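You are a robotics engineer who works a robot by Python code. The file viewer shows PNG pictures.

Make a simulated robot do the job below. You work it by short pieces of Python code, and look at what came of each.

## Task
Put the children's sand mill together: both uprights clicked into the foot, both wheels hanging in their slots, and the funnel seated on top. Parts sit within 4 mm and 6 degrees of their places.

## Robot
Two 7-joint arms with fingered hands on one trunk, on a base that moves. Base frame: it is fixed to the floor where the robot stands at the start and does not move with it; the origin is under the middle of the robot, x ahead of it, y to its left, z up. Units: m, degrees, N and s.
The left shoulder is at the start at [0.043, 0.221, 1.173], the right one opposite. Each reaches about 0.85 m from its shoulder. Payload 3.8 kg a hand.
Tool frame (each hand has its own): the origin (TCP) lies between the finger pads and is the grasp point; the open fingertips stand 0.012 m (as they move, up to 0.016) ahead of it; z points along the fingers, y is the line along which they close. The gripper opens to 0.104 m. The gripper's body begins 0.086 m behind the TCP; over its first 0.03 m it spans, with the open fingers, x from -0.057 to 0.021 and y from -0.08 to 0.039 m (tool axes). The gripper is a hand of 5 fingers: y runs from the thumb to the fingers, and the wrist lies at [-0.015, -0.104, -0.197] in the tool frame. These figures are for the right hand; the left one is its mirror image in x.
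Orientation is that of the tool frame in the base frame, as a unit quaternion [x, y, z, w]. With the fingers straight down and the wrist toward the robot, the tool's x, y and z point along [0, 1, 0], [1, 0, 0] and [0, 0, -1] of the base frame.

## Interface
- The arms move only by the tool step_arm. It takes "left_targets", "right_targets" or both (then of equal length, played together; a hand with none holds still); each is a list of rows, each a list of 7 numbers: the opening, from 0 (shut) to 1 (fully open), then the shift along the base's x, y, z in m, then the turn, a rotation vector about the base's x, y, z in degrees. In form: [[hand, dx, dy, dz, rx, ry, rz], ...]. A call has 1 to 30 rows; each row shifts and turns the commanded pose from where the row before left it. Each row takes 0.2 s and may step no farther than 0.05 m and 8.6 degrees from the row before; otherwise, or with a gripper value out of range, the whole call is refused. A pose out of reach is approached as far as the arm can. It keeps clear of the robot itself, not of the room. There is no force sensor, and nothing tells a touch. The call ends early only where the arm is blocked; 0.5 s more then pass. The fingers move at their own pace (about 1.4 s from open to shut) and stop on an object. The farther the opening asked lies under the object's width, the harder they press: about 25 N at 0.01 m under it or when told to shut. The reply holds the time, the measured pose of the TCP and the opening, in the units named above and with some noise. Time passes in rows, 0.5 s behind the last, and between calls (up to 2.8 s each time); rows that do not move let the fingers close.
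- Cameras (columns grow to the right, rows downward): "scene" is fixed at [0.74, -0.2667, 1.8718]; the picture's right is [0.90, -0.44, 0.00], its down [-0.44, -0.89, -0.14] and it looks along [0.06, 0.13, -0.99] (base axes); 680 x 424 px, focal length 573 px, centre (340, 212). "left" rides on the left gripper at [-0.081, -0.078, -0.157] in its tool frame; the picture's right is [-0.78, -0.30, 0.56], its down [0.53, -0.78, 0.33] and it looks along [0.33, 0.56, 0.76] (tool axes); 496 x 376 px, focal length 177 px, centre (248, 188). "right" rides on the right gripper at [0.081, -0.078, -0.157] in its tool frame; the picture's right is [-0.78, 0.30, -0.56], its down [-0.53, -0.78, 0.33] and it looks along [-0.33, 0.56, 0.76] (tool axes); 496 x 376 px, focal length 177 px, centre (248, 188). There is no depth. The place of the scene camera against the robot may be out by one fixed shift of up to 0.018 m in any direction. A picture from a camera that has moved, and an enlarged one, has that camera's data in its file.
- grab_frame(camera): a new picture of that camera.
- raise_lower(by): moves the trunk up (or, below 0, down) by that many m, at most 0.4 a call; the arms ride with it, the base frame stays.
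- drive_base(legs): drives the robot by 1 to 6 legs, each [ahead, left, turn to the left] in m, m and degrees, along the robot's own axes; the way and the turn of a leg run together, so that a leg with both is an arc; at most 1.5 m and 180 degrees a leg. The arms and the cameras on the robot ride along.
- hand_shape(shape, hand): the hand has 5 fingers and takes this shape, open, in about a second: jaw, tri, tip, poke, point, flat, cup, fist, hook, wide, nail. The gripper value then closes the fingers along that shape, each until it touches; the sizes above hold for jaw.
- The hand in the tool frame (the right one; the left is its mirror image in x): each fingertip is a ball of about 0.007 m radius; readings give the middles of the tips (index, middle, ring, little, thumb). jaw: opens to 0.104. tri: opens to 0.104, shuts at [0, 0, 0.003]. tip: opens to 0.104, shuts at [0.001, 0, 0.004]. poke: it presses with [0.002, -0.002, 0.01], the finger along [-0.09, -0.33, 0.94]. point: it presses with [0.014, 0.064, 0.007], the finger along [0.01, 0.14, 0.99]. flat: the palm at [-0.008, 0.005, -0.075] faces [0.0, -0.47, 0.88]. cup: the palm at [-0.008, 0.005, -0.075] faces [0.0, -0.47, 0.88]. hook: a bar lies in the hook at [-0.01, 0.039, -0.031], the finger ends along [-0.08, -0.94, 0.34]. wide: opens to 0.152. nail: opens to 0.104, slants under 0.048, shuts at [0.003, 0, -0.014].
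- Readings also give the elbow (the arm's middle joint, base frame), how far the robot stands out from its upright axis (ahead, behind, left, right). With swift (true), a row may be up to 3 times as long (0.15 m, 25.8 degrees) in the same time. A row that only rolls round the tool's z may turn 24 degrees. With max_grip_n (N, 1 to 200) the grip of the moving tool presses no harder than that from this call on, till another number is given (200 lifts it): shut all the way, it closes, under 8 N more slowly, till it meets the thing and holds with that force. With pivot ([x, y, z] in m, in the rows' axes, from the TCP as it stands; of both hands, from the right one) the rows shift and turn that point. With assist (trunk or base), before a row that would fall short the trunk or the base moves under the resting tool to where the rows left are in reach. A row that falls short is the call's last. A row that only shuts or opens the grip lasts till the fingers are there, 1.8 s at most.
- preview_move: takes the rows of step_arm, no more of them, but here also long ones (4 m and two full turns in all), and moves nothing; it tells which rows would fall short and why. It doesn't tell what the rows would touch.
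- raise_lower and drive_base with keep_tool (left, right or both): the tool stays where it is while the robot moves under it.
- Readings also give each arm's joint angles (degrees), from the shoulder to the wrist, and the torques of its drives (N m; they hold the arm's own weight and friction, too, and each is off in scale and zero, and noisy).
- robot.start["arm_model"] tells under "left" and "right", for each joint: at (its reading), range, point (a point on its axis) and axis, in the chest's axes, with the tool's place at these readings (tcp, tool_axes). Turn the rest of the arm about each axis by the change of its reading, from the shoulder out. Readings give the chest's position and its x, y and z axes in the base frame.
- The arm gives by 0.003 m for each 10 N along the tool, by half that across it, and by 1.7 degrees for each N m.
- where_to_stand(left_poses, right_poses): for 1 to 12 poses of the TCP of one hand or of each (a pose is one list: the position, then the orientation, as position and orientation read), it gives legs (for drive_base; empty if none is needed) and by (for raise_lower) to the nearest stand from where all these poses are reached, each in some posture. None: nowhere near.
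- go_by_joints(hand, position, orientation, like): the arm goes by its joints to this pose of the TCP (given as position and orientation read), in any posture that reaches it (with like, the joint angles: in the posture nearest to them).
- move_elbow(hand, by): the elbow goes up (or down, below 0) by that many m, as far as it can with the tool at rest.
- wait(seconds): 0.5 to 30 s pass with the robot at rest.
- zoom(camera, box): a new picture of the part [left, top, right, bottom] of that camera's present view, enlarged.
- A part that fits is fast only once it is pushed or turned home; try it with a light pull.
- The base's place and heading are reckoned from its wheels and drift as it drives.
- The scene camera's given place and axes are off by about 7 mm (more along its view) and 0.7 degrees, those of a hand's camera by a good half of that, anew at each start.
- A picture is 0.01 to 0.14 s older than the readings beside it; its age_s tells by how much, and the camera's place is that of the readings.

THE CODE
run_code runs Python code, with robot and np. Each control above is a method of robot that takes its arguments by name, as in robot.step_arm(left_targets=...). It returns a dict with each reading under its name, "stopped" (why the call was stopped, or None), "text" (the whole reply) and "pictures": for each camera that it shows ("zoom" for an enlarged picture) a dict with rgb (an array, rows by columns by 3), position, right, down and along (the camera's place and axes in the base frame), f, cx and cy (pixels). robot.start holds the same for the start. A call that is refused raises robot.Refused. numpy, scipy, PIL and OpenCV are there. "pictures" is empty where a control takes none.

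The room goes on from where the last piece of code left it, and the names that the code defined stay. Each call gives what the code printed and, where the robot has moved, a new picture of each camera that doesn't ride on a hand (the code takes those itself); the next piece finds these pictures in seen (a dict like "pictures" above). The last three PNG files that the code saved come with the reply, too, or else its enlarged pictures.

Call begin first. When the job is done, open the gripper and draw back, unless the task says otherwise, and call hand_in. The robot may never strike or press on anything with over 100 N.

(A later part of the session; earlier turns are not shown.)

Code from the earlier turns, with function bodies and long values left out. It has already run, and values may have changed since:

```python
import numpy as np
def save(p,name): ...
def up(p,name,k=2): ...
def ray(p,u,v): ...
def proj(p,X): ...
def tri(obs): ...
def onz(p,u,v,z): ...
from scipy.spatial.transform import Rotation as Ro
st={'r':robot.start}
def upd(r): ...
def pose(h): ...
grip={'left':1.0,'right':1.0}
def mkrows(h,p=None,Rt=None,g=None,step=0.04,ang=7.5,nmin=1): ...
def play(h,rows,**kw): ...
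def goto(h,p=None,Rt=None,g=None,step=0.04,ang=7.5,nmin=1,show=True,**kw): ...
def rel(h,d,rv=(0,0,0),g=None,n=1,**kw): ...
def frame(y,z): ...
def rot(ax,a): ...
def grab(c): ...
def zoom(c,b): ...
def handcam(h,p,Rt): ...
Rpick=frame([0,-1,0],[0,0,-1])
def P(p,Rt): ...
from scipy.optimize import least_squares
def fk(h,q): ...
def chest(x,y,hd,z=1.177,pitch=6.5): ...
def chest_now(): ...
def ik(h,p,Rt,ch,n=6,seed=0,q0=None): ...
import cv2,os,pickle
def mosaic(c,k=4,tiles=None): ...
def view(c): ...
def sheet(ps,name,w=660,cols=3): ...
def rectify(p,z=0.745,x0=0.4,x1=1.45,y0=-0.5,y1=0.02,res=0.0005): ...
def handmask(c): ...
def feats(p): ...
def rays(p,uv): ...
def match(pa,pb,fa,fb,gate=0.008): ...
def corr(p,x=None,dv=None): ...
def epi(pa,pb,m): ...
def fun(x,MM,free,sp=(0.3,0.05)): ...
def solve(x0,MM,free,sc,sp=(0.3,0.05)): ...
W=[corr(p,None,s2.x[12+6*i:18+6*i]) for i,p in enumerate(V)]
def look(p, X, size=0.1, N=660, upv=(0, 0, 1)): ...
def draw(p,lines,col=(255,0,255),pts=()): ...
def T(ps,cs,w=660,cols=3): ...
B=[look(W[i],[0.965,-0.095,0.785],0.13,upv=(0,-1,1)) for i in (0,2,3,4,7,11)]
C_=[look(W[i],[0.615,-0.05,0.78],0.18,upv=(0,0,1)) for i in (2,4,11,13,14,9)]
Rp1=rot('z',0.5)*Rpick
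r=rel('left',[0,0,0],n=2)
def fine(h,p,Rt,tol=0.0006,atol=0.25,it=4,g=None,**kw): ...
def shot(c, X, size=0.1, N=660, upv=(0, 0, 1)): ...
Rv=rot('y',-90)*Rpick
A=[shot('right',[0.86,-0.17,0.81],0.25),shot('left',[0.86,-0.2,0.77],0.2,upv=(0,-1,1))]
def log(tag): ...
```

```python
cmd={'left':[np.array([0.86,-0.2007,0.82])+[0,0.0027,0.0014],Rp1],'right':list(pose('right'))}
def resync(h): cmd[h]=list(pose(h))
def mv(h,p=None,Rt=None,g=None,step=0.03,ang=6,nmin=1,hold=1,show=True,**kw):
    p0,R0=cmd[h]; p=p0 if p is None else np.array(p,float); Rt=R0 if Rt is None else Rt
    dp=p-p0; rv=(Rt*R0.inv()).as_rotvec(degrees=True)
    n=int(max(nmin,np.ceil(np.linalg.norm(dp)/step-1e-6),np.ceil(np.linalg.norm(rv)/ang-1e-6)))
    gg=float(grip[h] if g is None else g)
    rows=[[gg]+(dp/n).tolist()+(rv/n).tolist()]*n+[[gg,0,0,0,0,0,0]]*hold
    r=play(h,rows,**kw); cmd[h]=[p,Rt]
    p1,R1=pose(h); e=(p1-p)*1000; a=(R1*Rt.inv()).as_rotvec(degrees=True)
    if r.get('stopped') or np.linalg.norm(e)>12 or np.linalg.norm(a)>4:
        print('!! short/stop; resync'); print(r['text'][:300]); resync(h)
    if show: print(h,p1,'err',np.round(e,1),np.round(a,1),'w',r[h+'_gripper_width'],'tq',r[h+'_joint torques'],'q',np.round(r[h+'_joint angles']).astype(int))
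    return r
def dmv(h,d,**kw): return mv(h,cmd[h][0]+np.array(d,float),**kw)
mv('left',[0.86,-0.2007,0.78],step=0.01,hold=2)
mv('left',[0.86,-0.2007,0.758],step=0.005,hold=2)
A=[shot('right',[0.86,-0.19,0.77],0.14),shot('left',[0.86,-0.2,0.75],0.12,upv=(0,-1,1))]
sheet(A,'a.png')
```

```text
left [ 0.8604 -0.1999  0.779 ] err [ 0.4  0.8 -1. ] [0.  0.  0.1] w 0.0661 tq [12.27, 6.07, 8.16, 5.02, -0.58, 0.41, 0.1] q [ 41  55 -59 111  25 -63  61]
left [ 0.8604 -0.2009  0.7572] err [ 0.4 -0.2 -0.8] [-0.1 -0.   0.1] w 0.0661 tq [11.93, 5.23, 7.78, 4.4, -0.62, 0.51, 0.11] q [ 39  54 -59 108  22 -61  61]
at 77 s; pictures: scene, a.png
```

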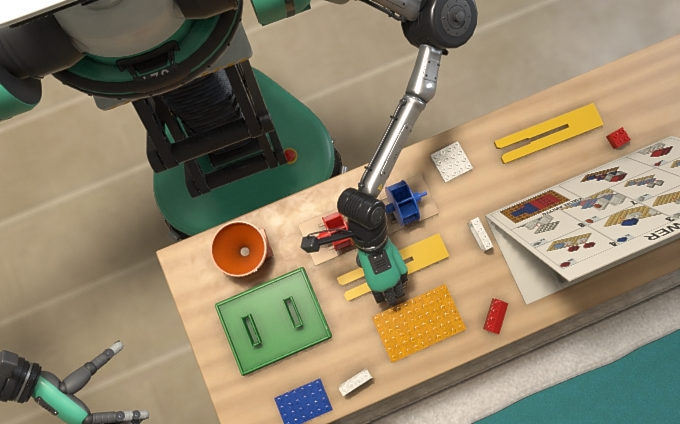

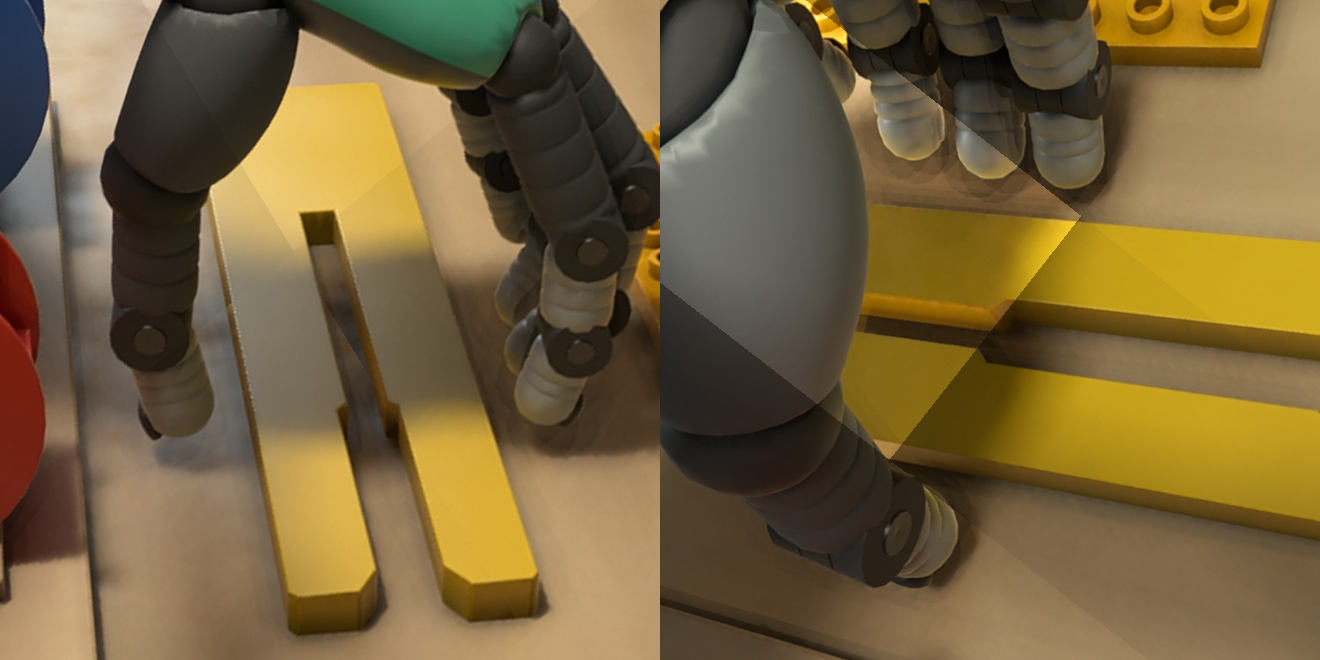

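```python
for z in (0.755,0.753,0.7515,0.750):
    r=mv('left',[0.86,-0.2007,z],hold=2); print(r['left_fingertips'])
A=[shot('right',[0.86,-0.19,0.76],0.12),shot('left',[0.86,-0.2,0.75],0.12,upv=(0,-1,1))]
sheet(A,'a.png')
```

```text
left [ 0.8592 -0.2002  0.7548] err [-0.8  0.5 -0.2] [-0.1 -0.   0.1] w 0.0661 tq [11.9, 5.68, 7.85, 4.66, -0.6, 0.38, 0.12] q [ 39  53 -60 108  22 -60  61]
[[-0.0058, 0.0392, 0.0036], [0.011, 0.0403, 0.0037], [0.0272, 0.0403, 0.0002], [0.0431, 0.0416, -0.0118], [0.0002, -0.0399, 0.003]]
left [ 0.8591 -0.2006  0.7522] err [-0.9  0.1 -0.8] [-0.1 -0.   0.1] w 0.0661 tq [12.41, 5.36, 7.9, 4.86, -0.55, 0.39, 0.08] q [ 39  53 -60 107  22 -60  61]
[[-0.0058, 0.0392, 0.0036], [0.011, 0.0403, 0.0037], [0.0272, 0.0403, 0.0002], [0.0431, 0.0416, -0.0118], [0.0002, -0.0399, 0.003]]
left [ 0.8614 -0.202   0.7517] err [ 1.4 -1.3  0.2] [-0.2 -0.   0.2] w 0.066 tq [10.91, 5.48, 7.13, 4.75, -0.42, 0.32, 0.17] q [ 39  53 -60 107  22 -60  61]
[[-0.0058, 0.0392, 0.0036], [0.011, 0.0403, 0.0037], [0.0272, 0.0403, 0.0002], [0.0431, 0.0416, -0.0118], [0.0002, -0.0399, 0.003]]
left [ 0.8614 -0.202   0.751 ] err [ 1.4 -1.3  1. ] [-0.2 -0.   0.2] w 0.0659 tq [9.73, 5.39, 6.06, 4.67, -0.09, 0.33, 0.12] q [ 39  53 -60 107  22 -60  61]
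[[-0.0058, 0.0392, 0.0036], [0.0114, 0.0387, 0.0047], [0.0272, 0.0403, 0.0002], [0.0431, 0.0416, -0.0118], [0.0003, -0.041, 0.004]]
at 80 s; pictures: scene, a.png
```

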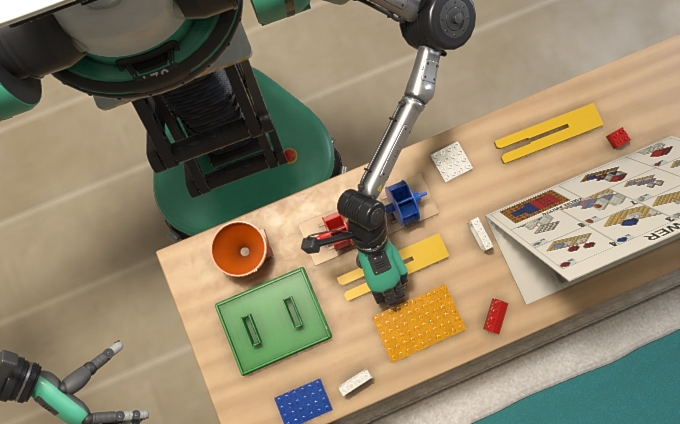

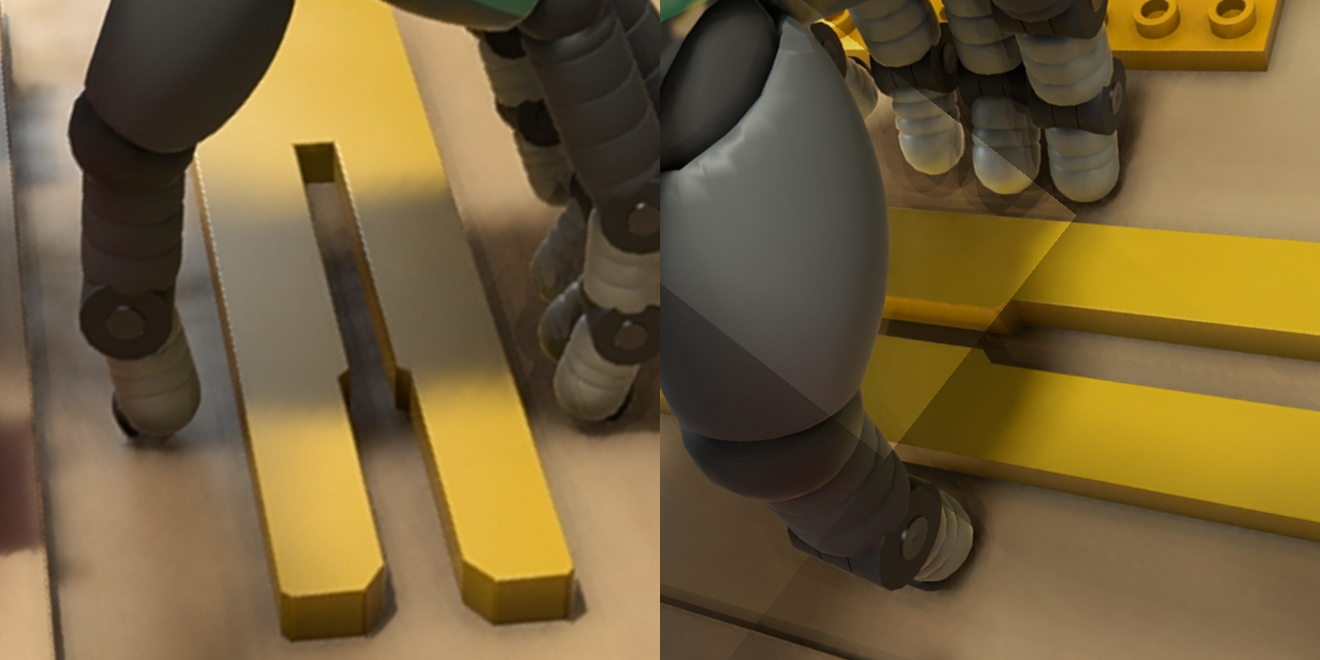

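```python
mv('left',[0.86,-0.2004,0.7508],hold=1)
for g in (0.52,0.45,0.35,0.0):
    r=mv('left',g=g,hold=2); print(r['left_fingertips'])
A=[shot('right',[0.86,-0.19,0.76],0.12),shot('left',[0.86,-0.2,0.75],0.12,upv=(0,-1,1))]
r=dmv('left',[0,0,0.02],step=0.004,hold=2); print(r['left_fingertips'])
A+=[shot('right',[0.86,-0.19,0.77],0.12),shot('left',[0.86,-0.2,0.77],0.12,upv=(0,-1,1))]
sheet(A,'a.png',cols=2)
```

```text
left [ 0.8613 -0.2017  0.7511] err [ 1.3 -1.3  0.3] [-0.5 -0.1  0.1] w 0.0629 tq [9.5, 5.97, 6.14, 4.26, -0.17, 0.17, 0.12] q [ 39  53 -60 107  22 -60  62]
left [ 0.8614 -0.2019  0.7509] err [ 1.4 -1.5  0.1] [-0.1 -0.   0.2] w 0.0496 tq [10.08, 5.35, 5.83, 3.57, -0.14, -0.01, 0.05] q [ 39  53 -60 107  22 -60  62]
[[-0.0057, 0.0322, 0.0042], [0.0108, 0.0321, 0.0038], [0.0268, 0.0314, 0.0], [0.0418, 0.029, -0.012], [-0.001, -0.0309, 0.002]]
left [ 0.8612 -0.2017  0.7513] err [ 1.2 -1.3  0.5] [-0.2  0.1 -0. ] w 0.0472 tq [9.92, 5.62, 5.84, 3.59, -0.11, -0.05, -0.03] q [ 39  53 -60 107  22 -60  62]
[[-0.0057, 0.0322, 0.0042], [0.0108, 0.0321, 0.0038], [0.0281, 0.031, 0.0001], [0.0417, 0.0274, -0.0118], [-0.0005, -0.0299, 0.0025]]
left [ 0.8612 -0.2018  0.7512] err [ 1.2 -1.4  0.4] [-0.2 -0.  -0. ] w 0.042 tq [9.5, 6.17, 6.07, 3.63, -0.14, -0.01, 0.06] q [ 39  53 -60 107  22 -60  62]
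[[-0.0057, 0.0307, 0.0034], [0.0108, 0.0307, 0.0045], [0.0274, 0.0296, 0.0004], [0.0431, 0.0265, -0.0124], [-0.0012, -0.0278, 0.0033]]
left [ 0.8612 -0.2017  0.7512] err [ 1.2 -1.3  0.4] [-0.2 -0.  -0. ] w 0.0413 tq [9.86, 5.97, 5.68, 3.84, -0.15, 0.11, 0.09] q [ 39  53 -60 107  22 -60  62]
[[-0.0057, 0.0307, 0.0034], [0.0108, 0.0307, 0.0045], [0.0274, 0.0296, 0.0004], [0.042, 0.0263, -0.0117], [-0.0003, -0.0276, 0.0033]]
left [ 0.8599 -0.2013  0.7701] err [-0.1 -0.9 -0.7] [-0.1  0.1 -0. ] w 0.041 tq [13.04, 5.12, 8.03, 5.01, -0.59, 0.32, 0.05] q [ 40  54 -58 109  24 -62  61]
[[-0.0055, 0.0305, 0.0038], [0.0119, 0.0308, 0.0041], [0.0274, 0.0296, 0.0004], [0.042, 0.0263, -0.0117], [-0.0005, -0.0277, 0.0032]]
at 87 s; pictures: scene, a.png
```

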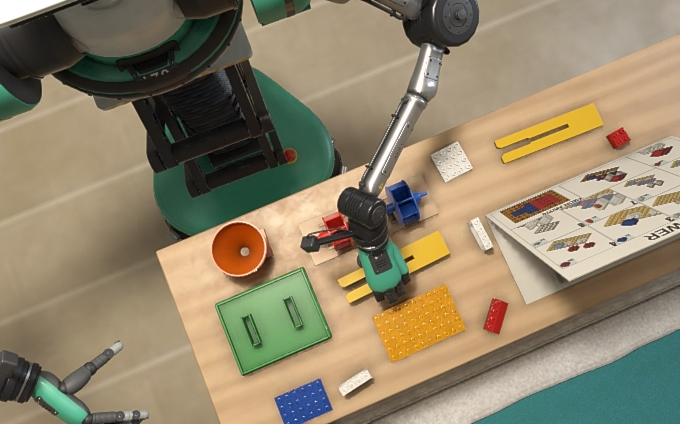

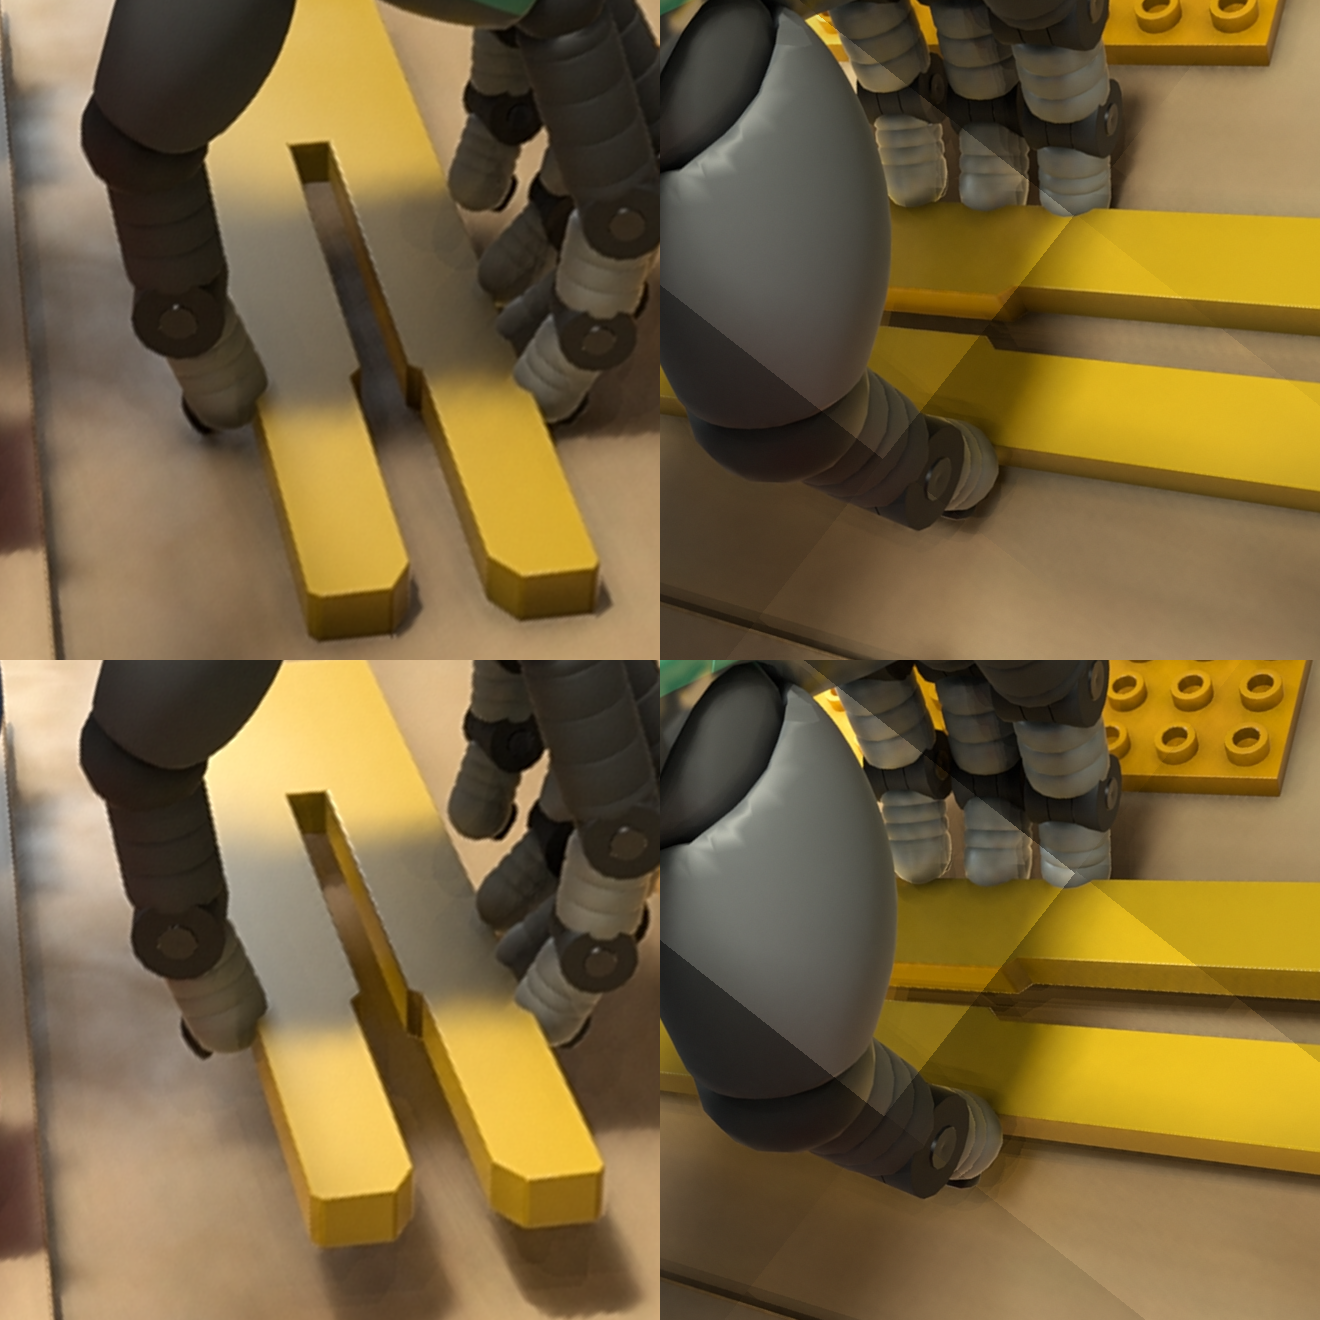

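```python
UL,UW,UT=0.222,0.0495,0.009
def u_outline():
    h=UW/2
    half=[(0,h-0.0012),(0.0012,h),(UL-0.002,h),(UL,h-0.002),(UL,0.0115),(UL-0.007,0.0069),(0.1562,0.0066),(0.1535,0.0041),(0.068,0.0041)]
    return np.array(half+[(s,-w) for s,w in half[::-1]])
OL=u_outline()
# model frame: x = along (solid end -> tips), y = width, z = thickness
def u_lines(p,Rm):
    a=Rm.apply(np.c_[OL,np.full(len(OL),UT/2)])+p; b=Rm.apply(np.c_[OL,np.full(len(OL),-UT/2)])+p
    return [np.r_[a,a[:1]],np.r_[b,b[:1]]]+[np.array([x,y]) for x,y in zip(a,b)]
U1p,U1R=np.array([1.0152,-0.1994,0.7445]),rot('z',180.47)
# in hand, as grasped
gp,gR=np.array([0.8612,-0.2017,0.7512]),Rp1
inh=[gR.inv().apply(U1p-gp),gR.inv()*U1R]
def held(h='left'):
    p,Rm=pose(h); return p+Rm.apply(inh[0]),Rm*inh[1]
A=[shot('right',[0.88,-0.2,0.765],0.16,990),shot('left',[0.85,-0.2,0.765],0.16,990,upv=(0,-1,1))]
sheet([draw(a,u_lines(*held())) for a in A],'a.png',990,2)
sheet([draw(b,u_lines(U1p,U1R)) for b in [look(W[i],[0.91,-0.2,0.75],0.26,990,upv=(0,-1,1)) for i in (6,11)]],'b.png',990,2)
```

```text
at 87 s; pictures: a.png, b.png
```

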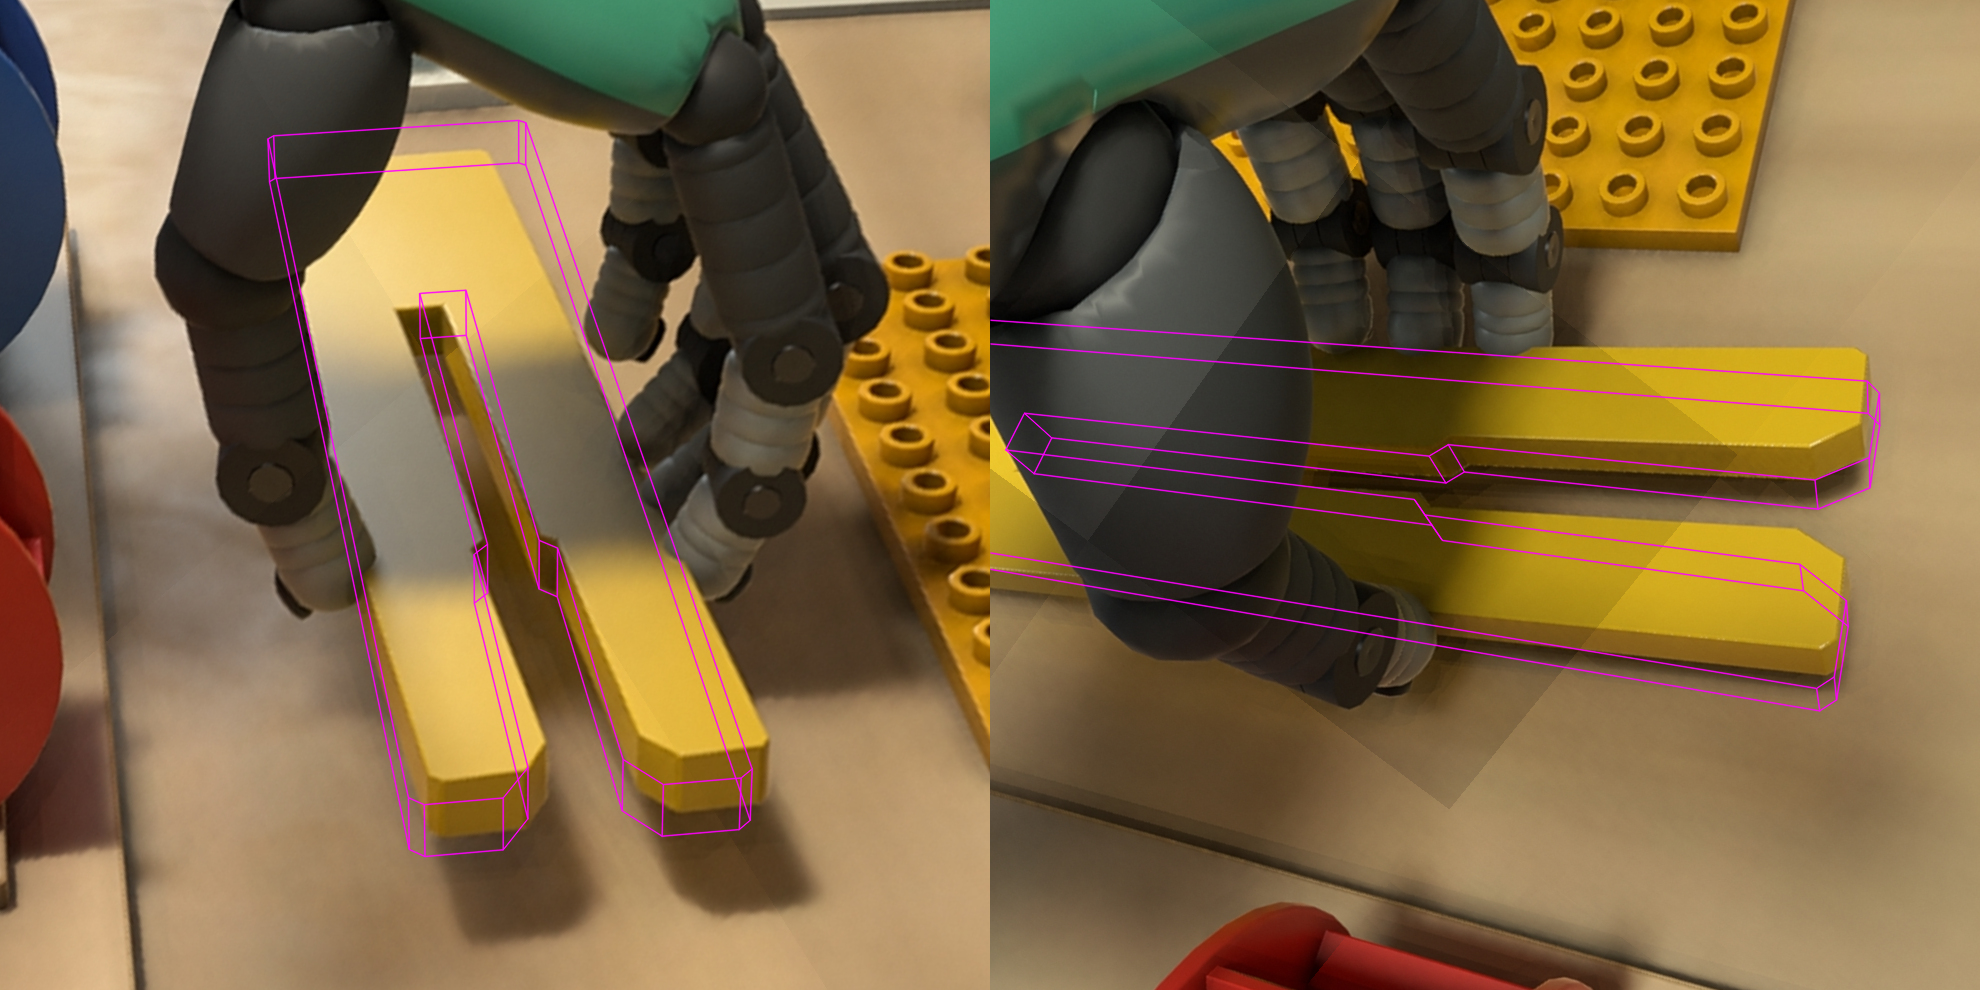

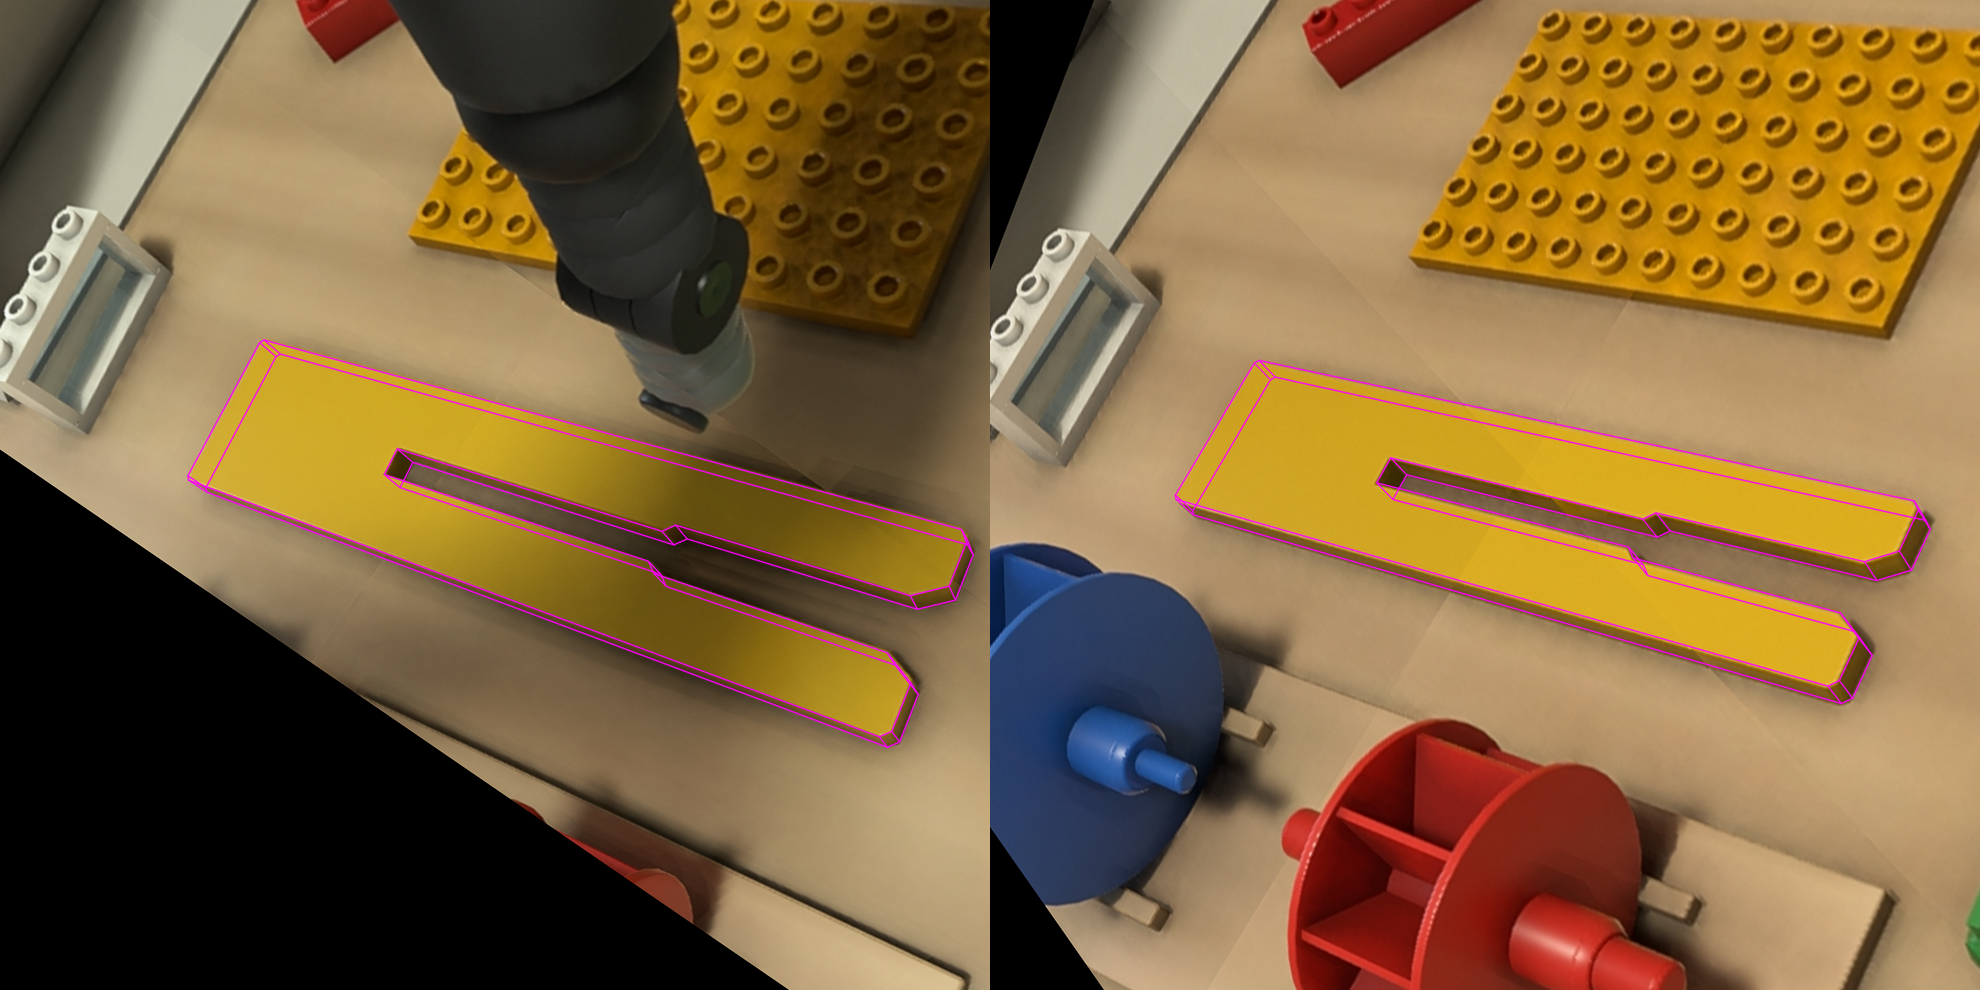

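```python
def swing(h,poses,hold=1):
    rows=[];p0,R0=cmd[h]
    for p,Rt in poses:
        rows.append([float(grip[h])]+(np.array(p)-p0).tolist()+(Rt*R0.inv()).as_rotvec(degrees=True).tolist()); p0,R0=np.array(p),Rt
    r=play(h,rows+[[float(grip[h]),0,0,0,0,0,0]]*hold); cmd[h]=[p0,R0]
    p1,R1=pose(h); e=(p1-p0)*1000; a=(R1*R0.inv()).as_rotvec(degrees=True)
    if r.get('stopped') or np.linalg.norm(e)>12 or np.linalg.norm(a)>4:
        print('!! short/stop; resync'); print(r['text'][:300]); resync(h)
    print(h,p1,'err',np.round(e,1),np.round(a,1),'w',r[h+'_gripper_width'],'q',np.round(r[h+'_joint angles']).astype(int),'elbow',r[h+'_elbow'])
    return r
dmv('left',[0,0,0.015],step=0.005)
path=[([0.86-0.08*(t/90)**2,-0.2004,0.7858+0.175*np.sin(np.radians(t))],rot('y',t)*Rp1) for t in np.arange(3,91,3)]
swing('left',path[:15])
A=[shot('right',held()[0]+held()[1].apply([0.11,0,0]),0.26),shot('left',held()[0]+held()[1].apply([0.15,0,0]),0.2,upv=(0,-1,1))]
sheet([draw(a,u_lines(*held())) for a in A],'a.png')
```

```text
left [ 0.8607 -0.2007  0.7857] err [ 0.7 -0.3 -0.1] [-0.1  0.1 -0. ] w 0.0406 tq [12.52, 6.24, 8.43, 4.94, -0.57, 0.36, 0.07] q [ 41  55 -58 111  25 -64  60]
left [ 0.8415 -0.2006  0.9107] err [ 1.5 -0.2  1.2] [0.  0.2 0.2] w 0.0401 q [ 35  74 -45 114  81 -27  47] elbow [1.1646, 0.1814, 1.0949]
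at 91 s; pictures: scene, a.png
```

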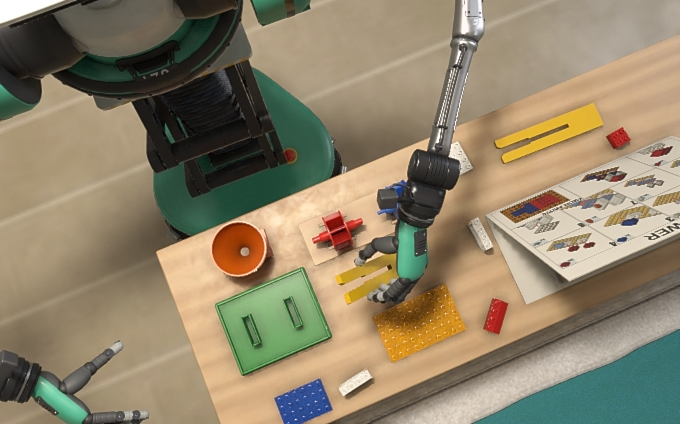

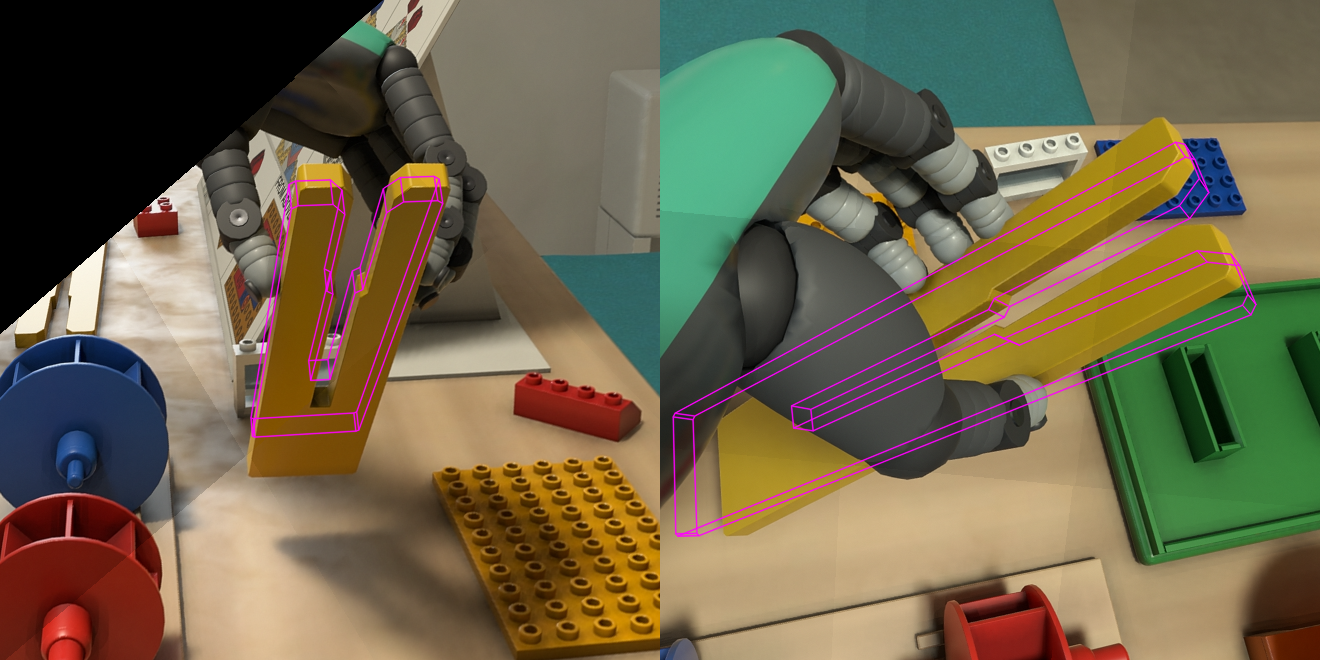

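```python
swing('left',path[15:27])
mv('left',[0.62,-0.204,0.96],step=0.015,hold=2)
X=cmd['left'][0]+[0,0,-0.045]
A=[shot('right',X,0.27,990),shot('left',X,0.27,990)]
sheet([draw(a,u_lines(*held())) for a in A],'a.png',990,2)
```

```text
left [ 0.7961 -0.2     0.9592] err [0.9 0.4 0.6] [-0.   0.1 -0. ] w 0.0398 q [ 13  57 -23 107 133 -24   4] elbow [1.1291, 0.204, 1.0101]
left [ 0.6205 -0.2044  0.9602] err [ 0.5 -0.4  0.2] [-0.   0.1 -0. ] w 0.0398 tq [14.72, 2.77, 8.93, 3.95, -0.19, 0.56, -0.01] q [ 65  50 -86 109 128  12  23]
at 97 s; pictures: scene, a.png
```

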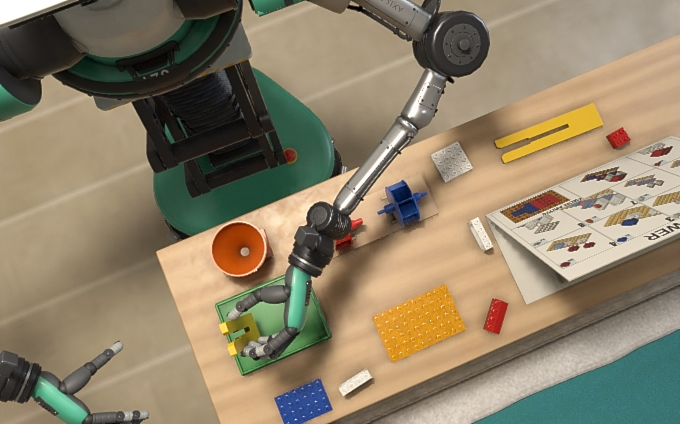

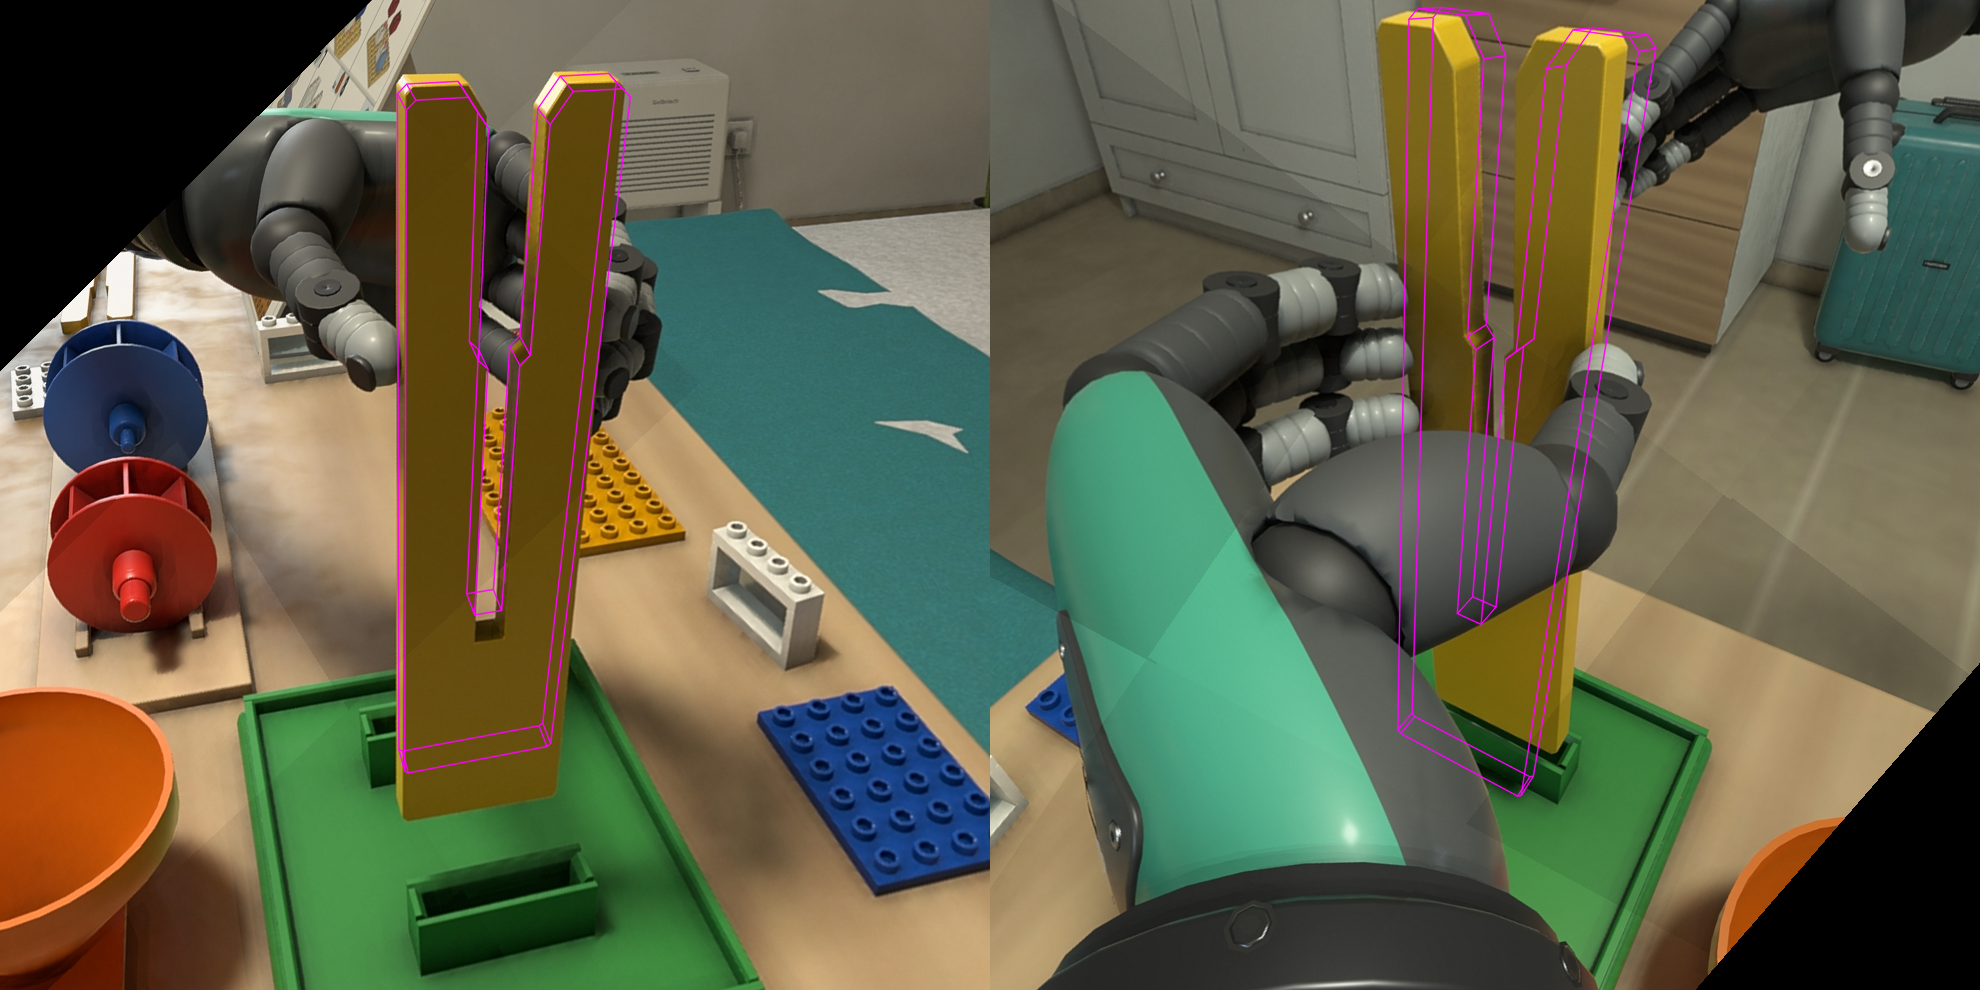

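```python
from scipy.ndimage import map_coordinates,gaussian_filter
def fit_pts(obs,p0,R0,cen):
    def tf(x):
        dR=Ro.from_rotvec(x[3:],degrees=True); c=p0+R0.apply(cen)
        return c+x[:3]*0.001+dR.apply(p0-c),dR*R0
    def f(x):
        p,Rm=tf(x); return np.concatenate([proj(c,Rm.apply(X)+p)-[u,v] for c,X,(u,v) in obs])
    s=least_squares(f,np.zeros(6),loss='soft_l1'); print('pt res',np.round(s.fun,1)); return tf(s.x)
def prism_edges(OL,t,ds=0.003):
    E=[];n=len(OL)
    area=np.sum(OL[:,0]*np.roll(OL[:,1],-1)-np.roll(OL[:,0],-1)*OL[:,1])
    for i in range(n):
        a,b=OL[i],OL[(i+1)%n];d=b-a;l=np.linalg.norm(d)
        if l<0.004: continue
        d=d/l;nn=np.array([d[1],-d[0]])*np.sign(area)
        step=ds if l>0.03 else ds/3
        for s_ in np.arange(0.0015,l-0.001,step):
            for sg in(1,-1):
                E.append(np.r_[a+d*s_,sg*t/2,d,0,nn,0,0,0,sg])
    return np.array(E)
UE=prism_edges(OL,UT)
def colmask(rgb,kind):
    hsv=cv2.cvtColor(rgb,cv2.COLOR_RGB2HSV).astype(float);H_,S_,V_=hsv[...,0],hsv[...,1],hsv[...,2]
    if kind=='yellow': return (H_>17)&(H_<32)&(S_>150)&(V_>35)
    if kind=='green': return (H_>45)&(H_<75)&(S_>90)
    if kind=='blue': return (H_>98)&(H_<125)&(S_>110)
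    if kind=='red': return ((H_<7)|(H_>172))&(S_>130)
    if kind=='orange': return (H_>3)&(H_<18)&(S_>125)
def fit_edges(cams,E,p0,R0,cen,kind='yellow',ranges=(8,5,3),show=True,prior=(5,3)):
    ims=[gaussian_filter(np.sqrt(c['rgb'].astype(float)),(0.8,0.8,0)) for c in cams];ms=[colmask(c['rgb'],kind).astype(float) for c in cams]
    p,Rm=p0,R0
    for rg in ranges:
        obs=[]
        for c,im,mk in zip(cams,ims,ms):
            Ec=E(c,p,Rm) if callable(E) else E
            X=Rm.apply(Ec[:,:3])+p;v=c['position']-X;v/=np.linalg.norm(v,axis=1,keepdims=True)
            f1=(Rm.apply(Ec[:,6:9])*v).sum(1);f2=(Rm.apply(Ec[:,9:12])*v).sum(1)
            ok=((f1>0.08)|(f2>0.08))&((np.abs(f1)>0.08)|(f1<0))&((np.abs(f2)>0.08)|(f2<0))
            uv=proj(c,X);tt=proj(c,X+Rm.apply(Ec[:,3:6])*0.001)-uv;tt/=np.linalg.norm(tt,axis=1,keepdims=True);nn=np.c_[-tt[:,1],tt[:,0]]
            ts=np.arange(-rg-2,rg+2.01,0.5)
            sp=uv[:,None]+ts[None,:,None]*nn[:,None]-0.5
            ok&=(sp.min((1,2))>1)&(sp[...,0].max(1)<im.shape[1]-2)&(sp[...,1].max(1)<im.shape[0]-2)
            pr=sum(np.stack([map_coordinates(im[...,k],[sp[...,1]+o*tt[:,1:2],sp[...,0]+o*tt[:,0:1]],order=1) for k in range(3)],-1) for o in(-1.5,0,1.5))/3
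            m=map_coordinates(mk,[sp[...,1],sp[...,0]],order=1)
            g=np.linalg.norm(pr[:,4:]-pr[:,:-4],axis=2)[:,2:-2];tc=ts[4:-4]
            sil=(f1>0)!=(f2>0)
            m1,m2=m[:,:-8],m[:,8:]
            good=np.where(sil[:,None],np.maximum(m1,m2)>0.5,np.minimum(m1,m2)>0.5)
            g=g*good*np.exp(-(tc/(rg*1.2))**2)
            j=g.argmax(1);gi=np.arange(len(j));ok&=(g[gi,j]>0.5)&(j>0)&(j<len(tc)-1)
            a_,b_,c_=g[gi,np.maximum(j-1,0)],g[gi,j],g[gi,np.minimum(j+1,len(tc)-1)]
            off=tc[j]+0.5*np.clip(0.5*(a_-c_)/np.minimum(a_-2*b_+c_,-1e-6),-.5,.5)
            obs.append((c,Ec[ok,:3],(uv+off[:,None]*nn)[ok],nn[ok]))
        cc=p+Rm.apply(cen)
        def tf(x):
            dR=Ro.from_rotvec(x[3:],degrees=True);return cc+x[:3]*0.001+dR.apply(p-cc),dR*Rm
        def f(x):
            pp,RR=tf(x);return np.concatenate([((proj(c,RR.apply(X)+pp)-uv)*nn).sum(1) for c,X,uv,nn in obs if len(X)]+[x[:3]/prior[0],x[3:]/prior[1]])
        s=least_squares(f,np.zeros(6),loss='cauchy',f_scale=max(1,rg/4)); p,Rm=tf(s.x)
    if show: print('edges',[len(o[1]) for o in obs],'med res',round(np.median(np.abs(s.fun)),2))
    return p,Rm
h_=UW/2;t_=UT/2
obs=[(A[0],X,uv) for X,uv in [((0,-h_+.0012,-t_),(405,821)),((0,h_-.0012,-t_),(555,795)),((.068,-.0041,-t_),(475,642)),((.068,.0041,-t_),(504,637)),((UL,-h_+.002,-t_),(411,89)),((UL,-.0115,-t_),(467,88)),((UL,.0115,-t_),(566,86)),((UL,h_-.002,-t_),(618,85))]]
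obs+=[(A[1],X,(uv[0]-990,uv[1])) for X,uv in [((UL,h_-.002,t_),(1382,22)),((UL,.0115,t_),(1436,25)),((UL,-.0115,t_),(1537,37)),((UL,-h_+.002,t_),(1595,44)),((0,-h_+.0012,t_),(1553,753)),((.1562,.0066,t_),(1465,338))]]
UC=np.array([0.11,0,0])
pu,Ru=fit_pts(obs,*held(),UC)
Rup=Ro.from_matrix(np.array([[0,0,1],[0,-1,0],[1,0,0]]).T)
print(pu,(Ru*Rup.inv()).as_rotvec(degrees=True))
pu,Ru=fit_edges(A,UE,pu,Ru,UC,ranges=(5,3,3))
print(pu,(Ru*Rup.inv()).as_rotvec(degrees=True))
def setinh(p,Rm,h='left'):
    a,b=pose(h); inh[0]=b.inv().apply(p-a); inh[1]=b.inv()*Rm
setinh(pu,Ru)
def rect(c,sx,sy,z,yaw=0):
    return [np.r_[c[:2],0]+rot('z',yaw).apply([i*sx/2,j*sy/2,z]) for i,j in[(-1,-1),(1,-1),(1,1),(-1,1),(-1,-1)]]
S1,S2=np.array([0.6045,-0.2041,0.777]),np.array([0.6903,-0.2043,0.777])
def sock_lines(): return [rect(s,0.0182,0.0586,z) for s in(S1,S2) for z in(0.777,0.7535)]
sheet([draw(draw(a,u_lines(*held())),sock_lines(),(255,255,255)) for a in A],'a.png',990,2)
```

```text
pt res [ 2.5 -1.  -1.3  3.6  1.2 -1.   0.3  0.8  4.1 -6.6 -0.1 -6.2  3.8 -5.4  0.8 -5.   4.4 -0.6 -2.6  2.   2.   2.5  0.9  2.3  0.4  6.7  1.3  2.4]
[ 0.6178 -0.1979  0.8048] [ 2.1194 -1.4842 -2.39  ]
edges [406, 251] med res 0.5
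[ 0.6191 -0.1978  0.8046] [ 2.1561 -1.7266 -1.8159]
at 97 s; pictures: a.png
```

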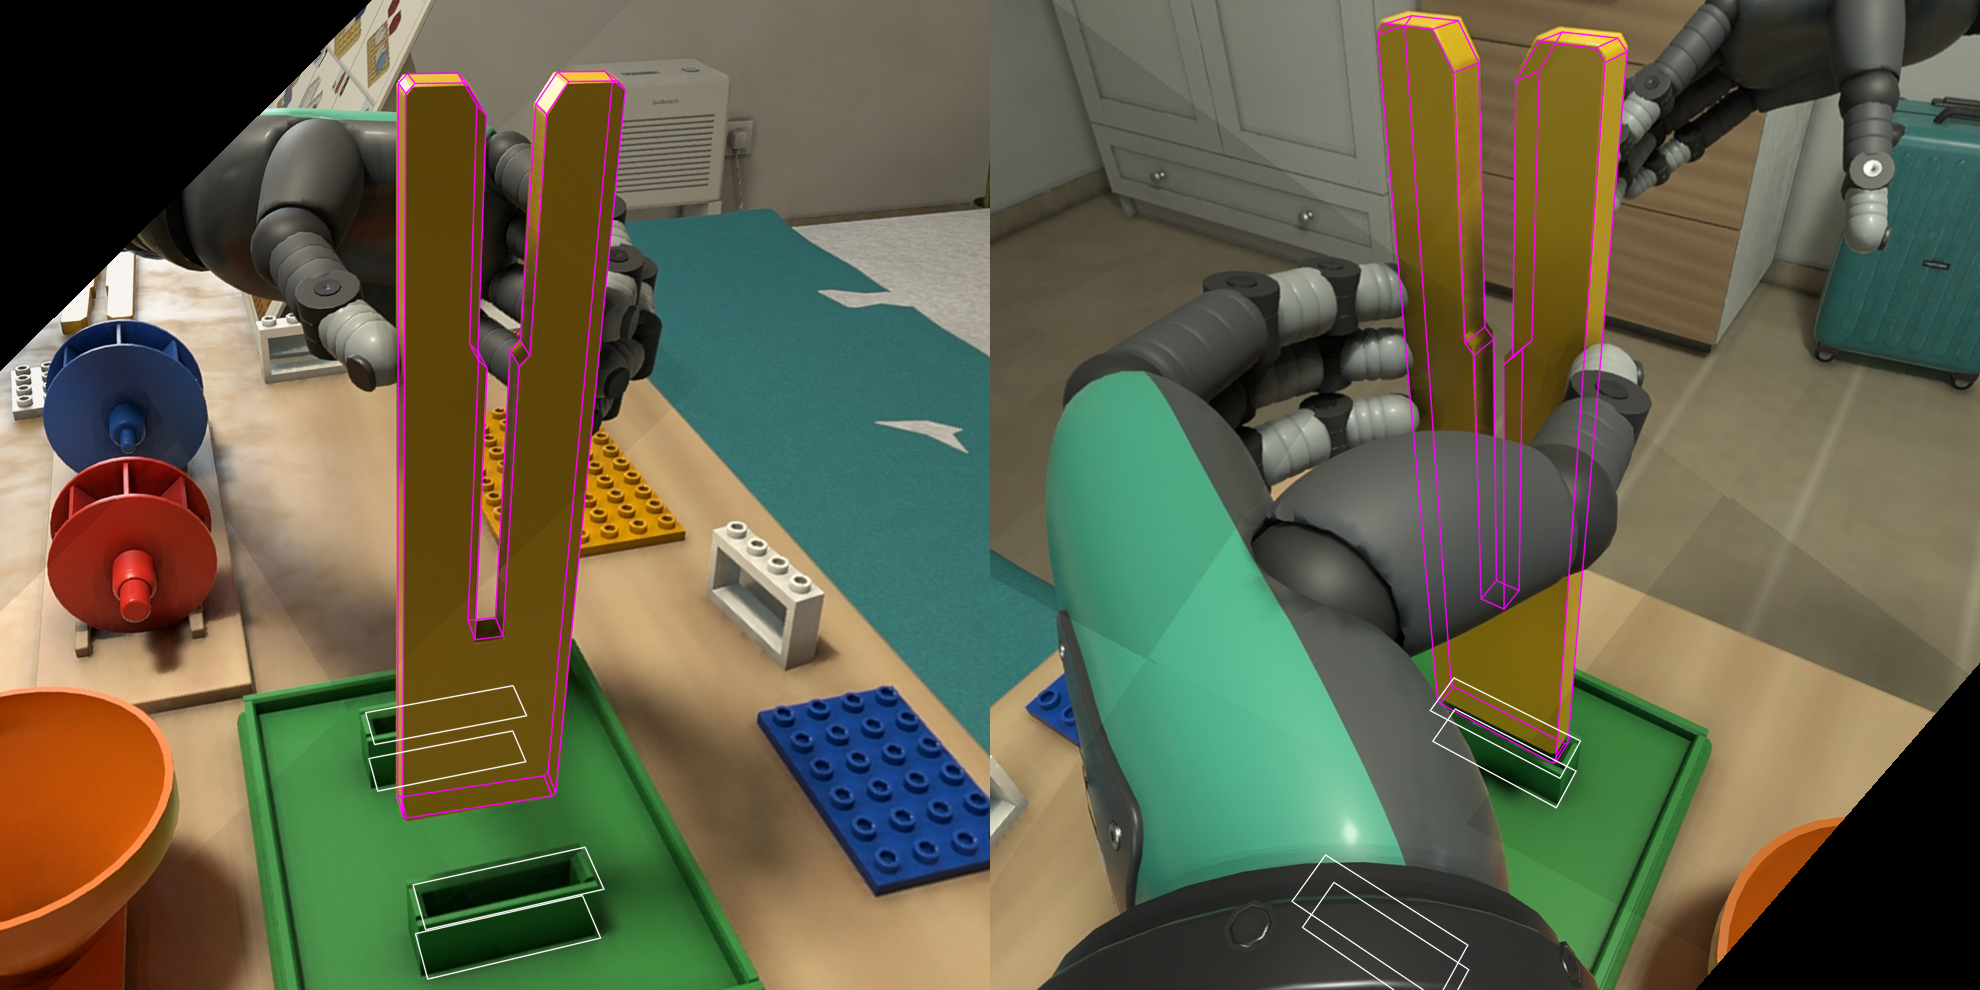

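```python
cs=[[0.742,-0.275,0.76],[0.552,-0.275,0.76],[0.742,-0.133,0.76],[0.552,-0.133,0.76]]
B=[look(W[i],c,0.04,330,upv=(0,-1,1)) for c in cs for i in (1,4,11,12,13,9)]
sheet(B,'b.png',330,6)
print(st['r']['robot x, y, heading'],st['r']['chest position'])
for i in range(4):
    r=upd(robot.wait(seconds=0.5)); z=zoom('right',[0,0,100,76]); print(r['right_position'],r['right_orientation'],z['position'],z['along'],z['right'])
```

```text
[0.669, 0.3056, -92.1] [0.67, 0.3023, 1.177]
[0.4185, -0.2057, 0.9221] [0.902, -0.003, 0.431, -0.003] [ 0.3469 -0.127   1.0863] [ 0.3806 -0.55   -0.7434] [-0.9213 -0.2939 -0.2543]
[0.4185, -0.2057, 0.9221] [0.902, -0.003, 0.431, -0.003] [ 0.3469 -0.127   1.0863] [ 0.3806 -0.55   -0.7434] [-0.9213 -0.294  -0.2543]
[0.4185, -0.2057, 0.9221] [0.902, -0.003, 0.431, -0.003] [ 0.3469 -0.127   1.0864] [ 0.3806 -0.55   -0.7434] [-0.9213 -0.294  -0.2542]
[0.4185, -0.2057, 0.9221] [0.902, -0.003, 0.431, -0.003] [ 0.3469 -0.127   1.0864] [ 0.3806 -0.55   -0.7434] [-0.9213 -0.2941 -0.2542]
at 99 s; pictures: scene, b.png
```

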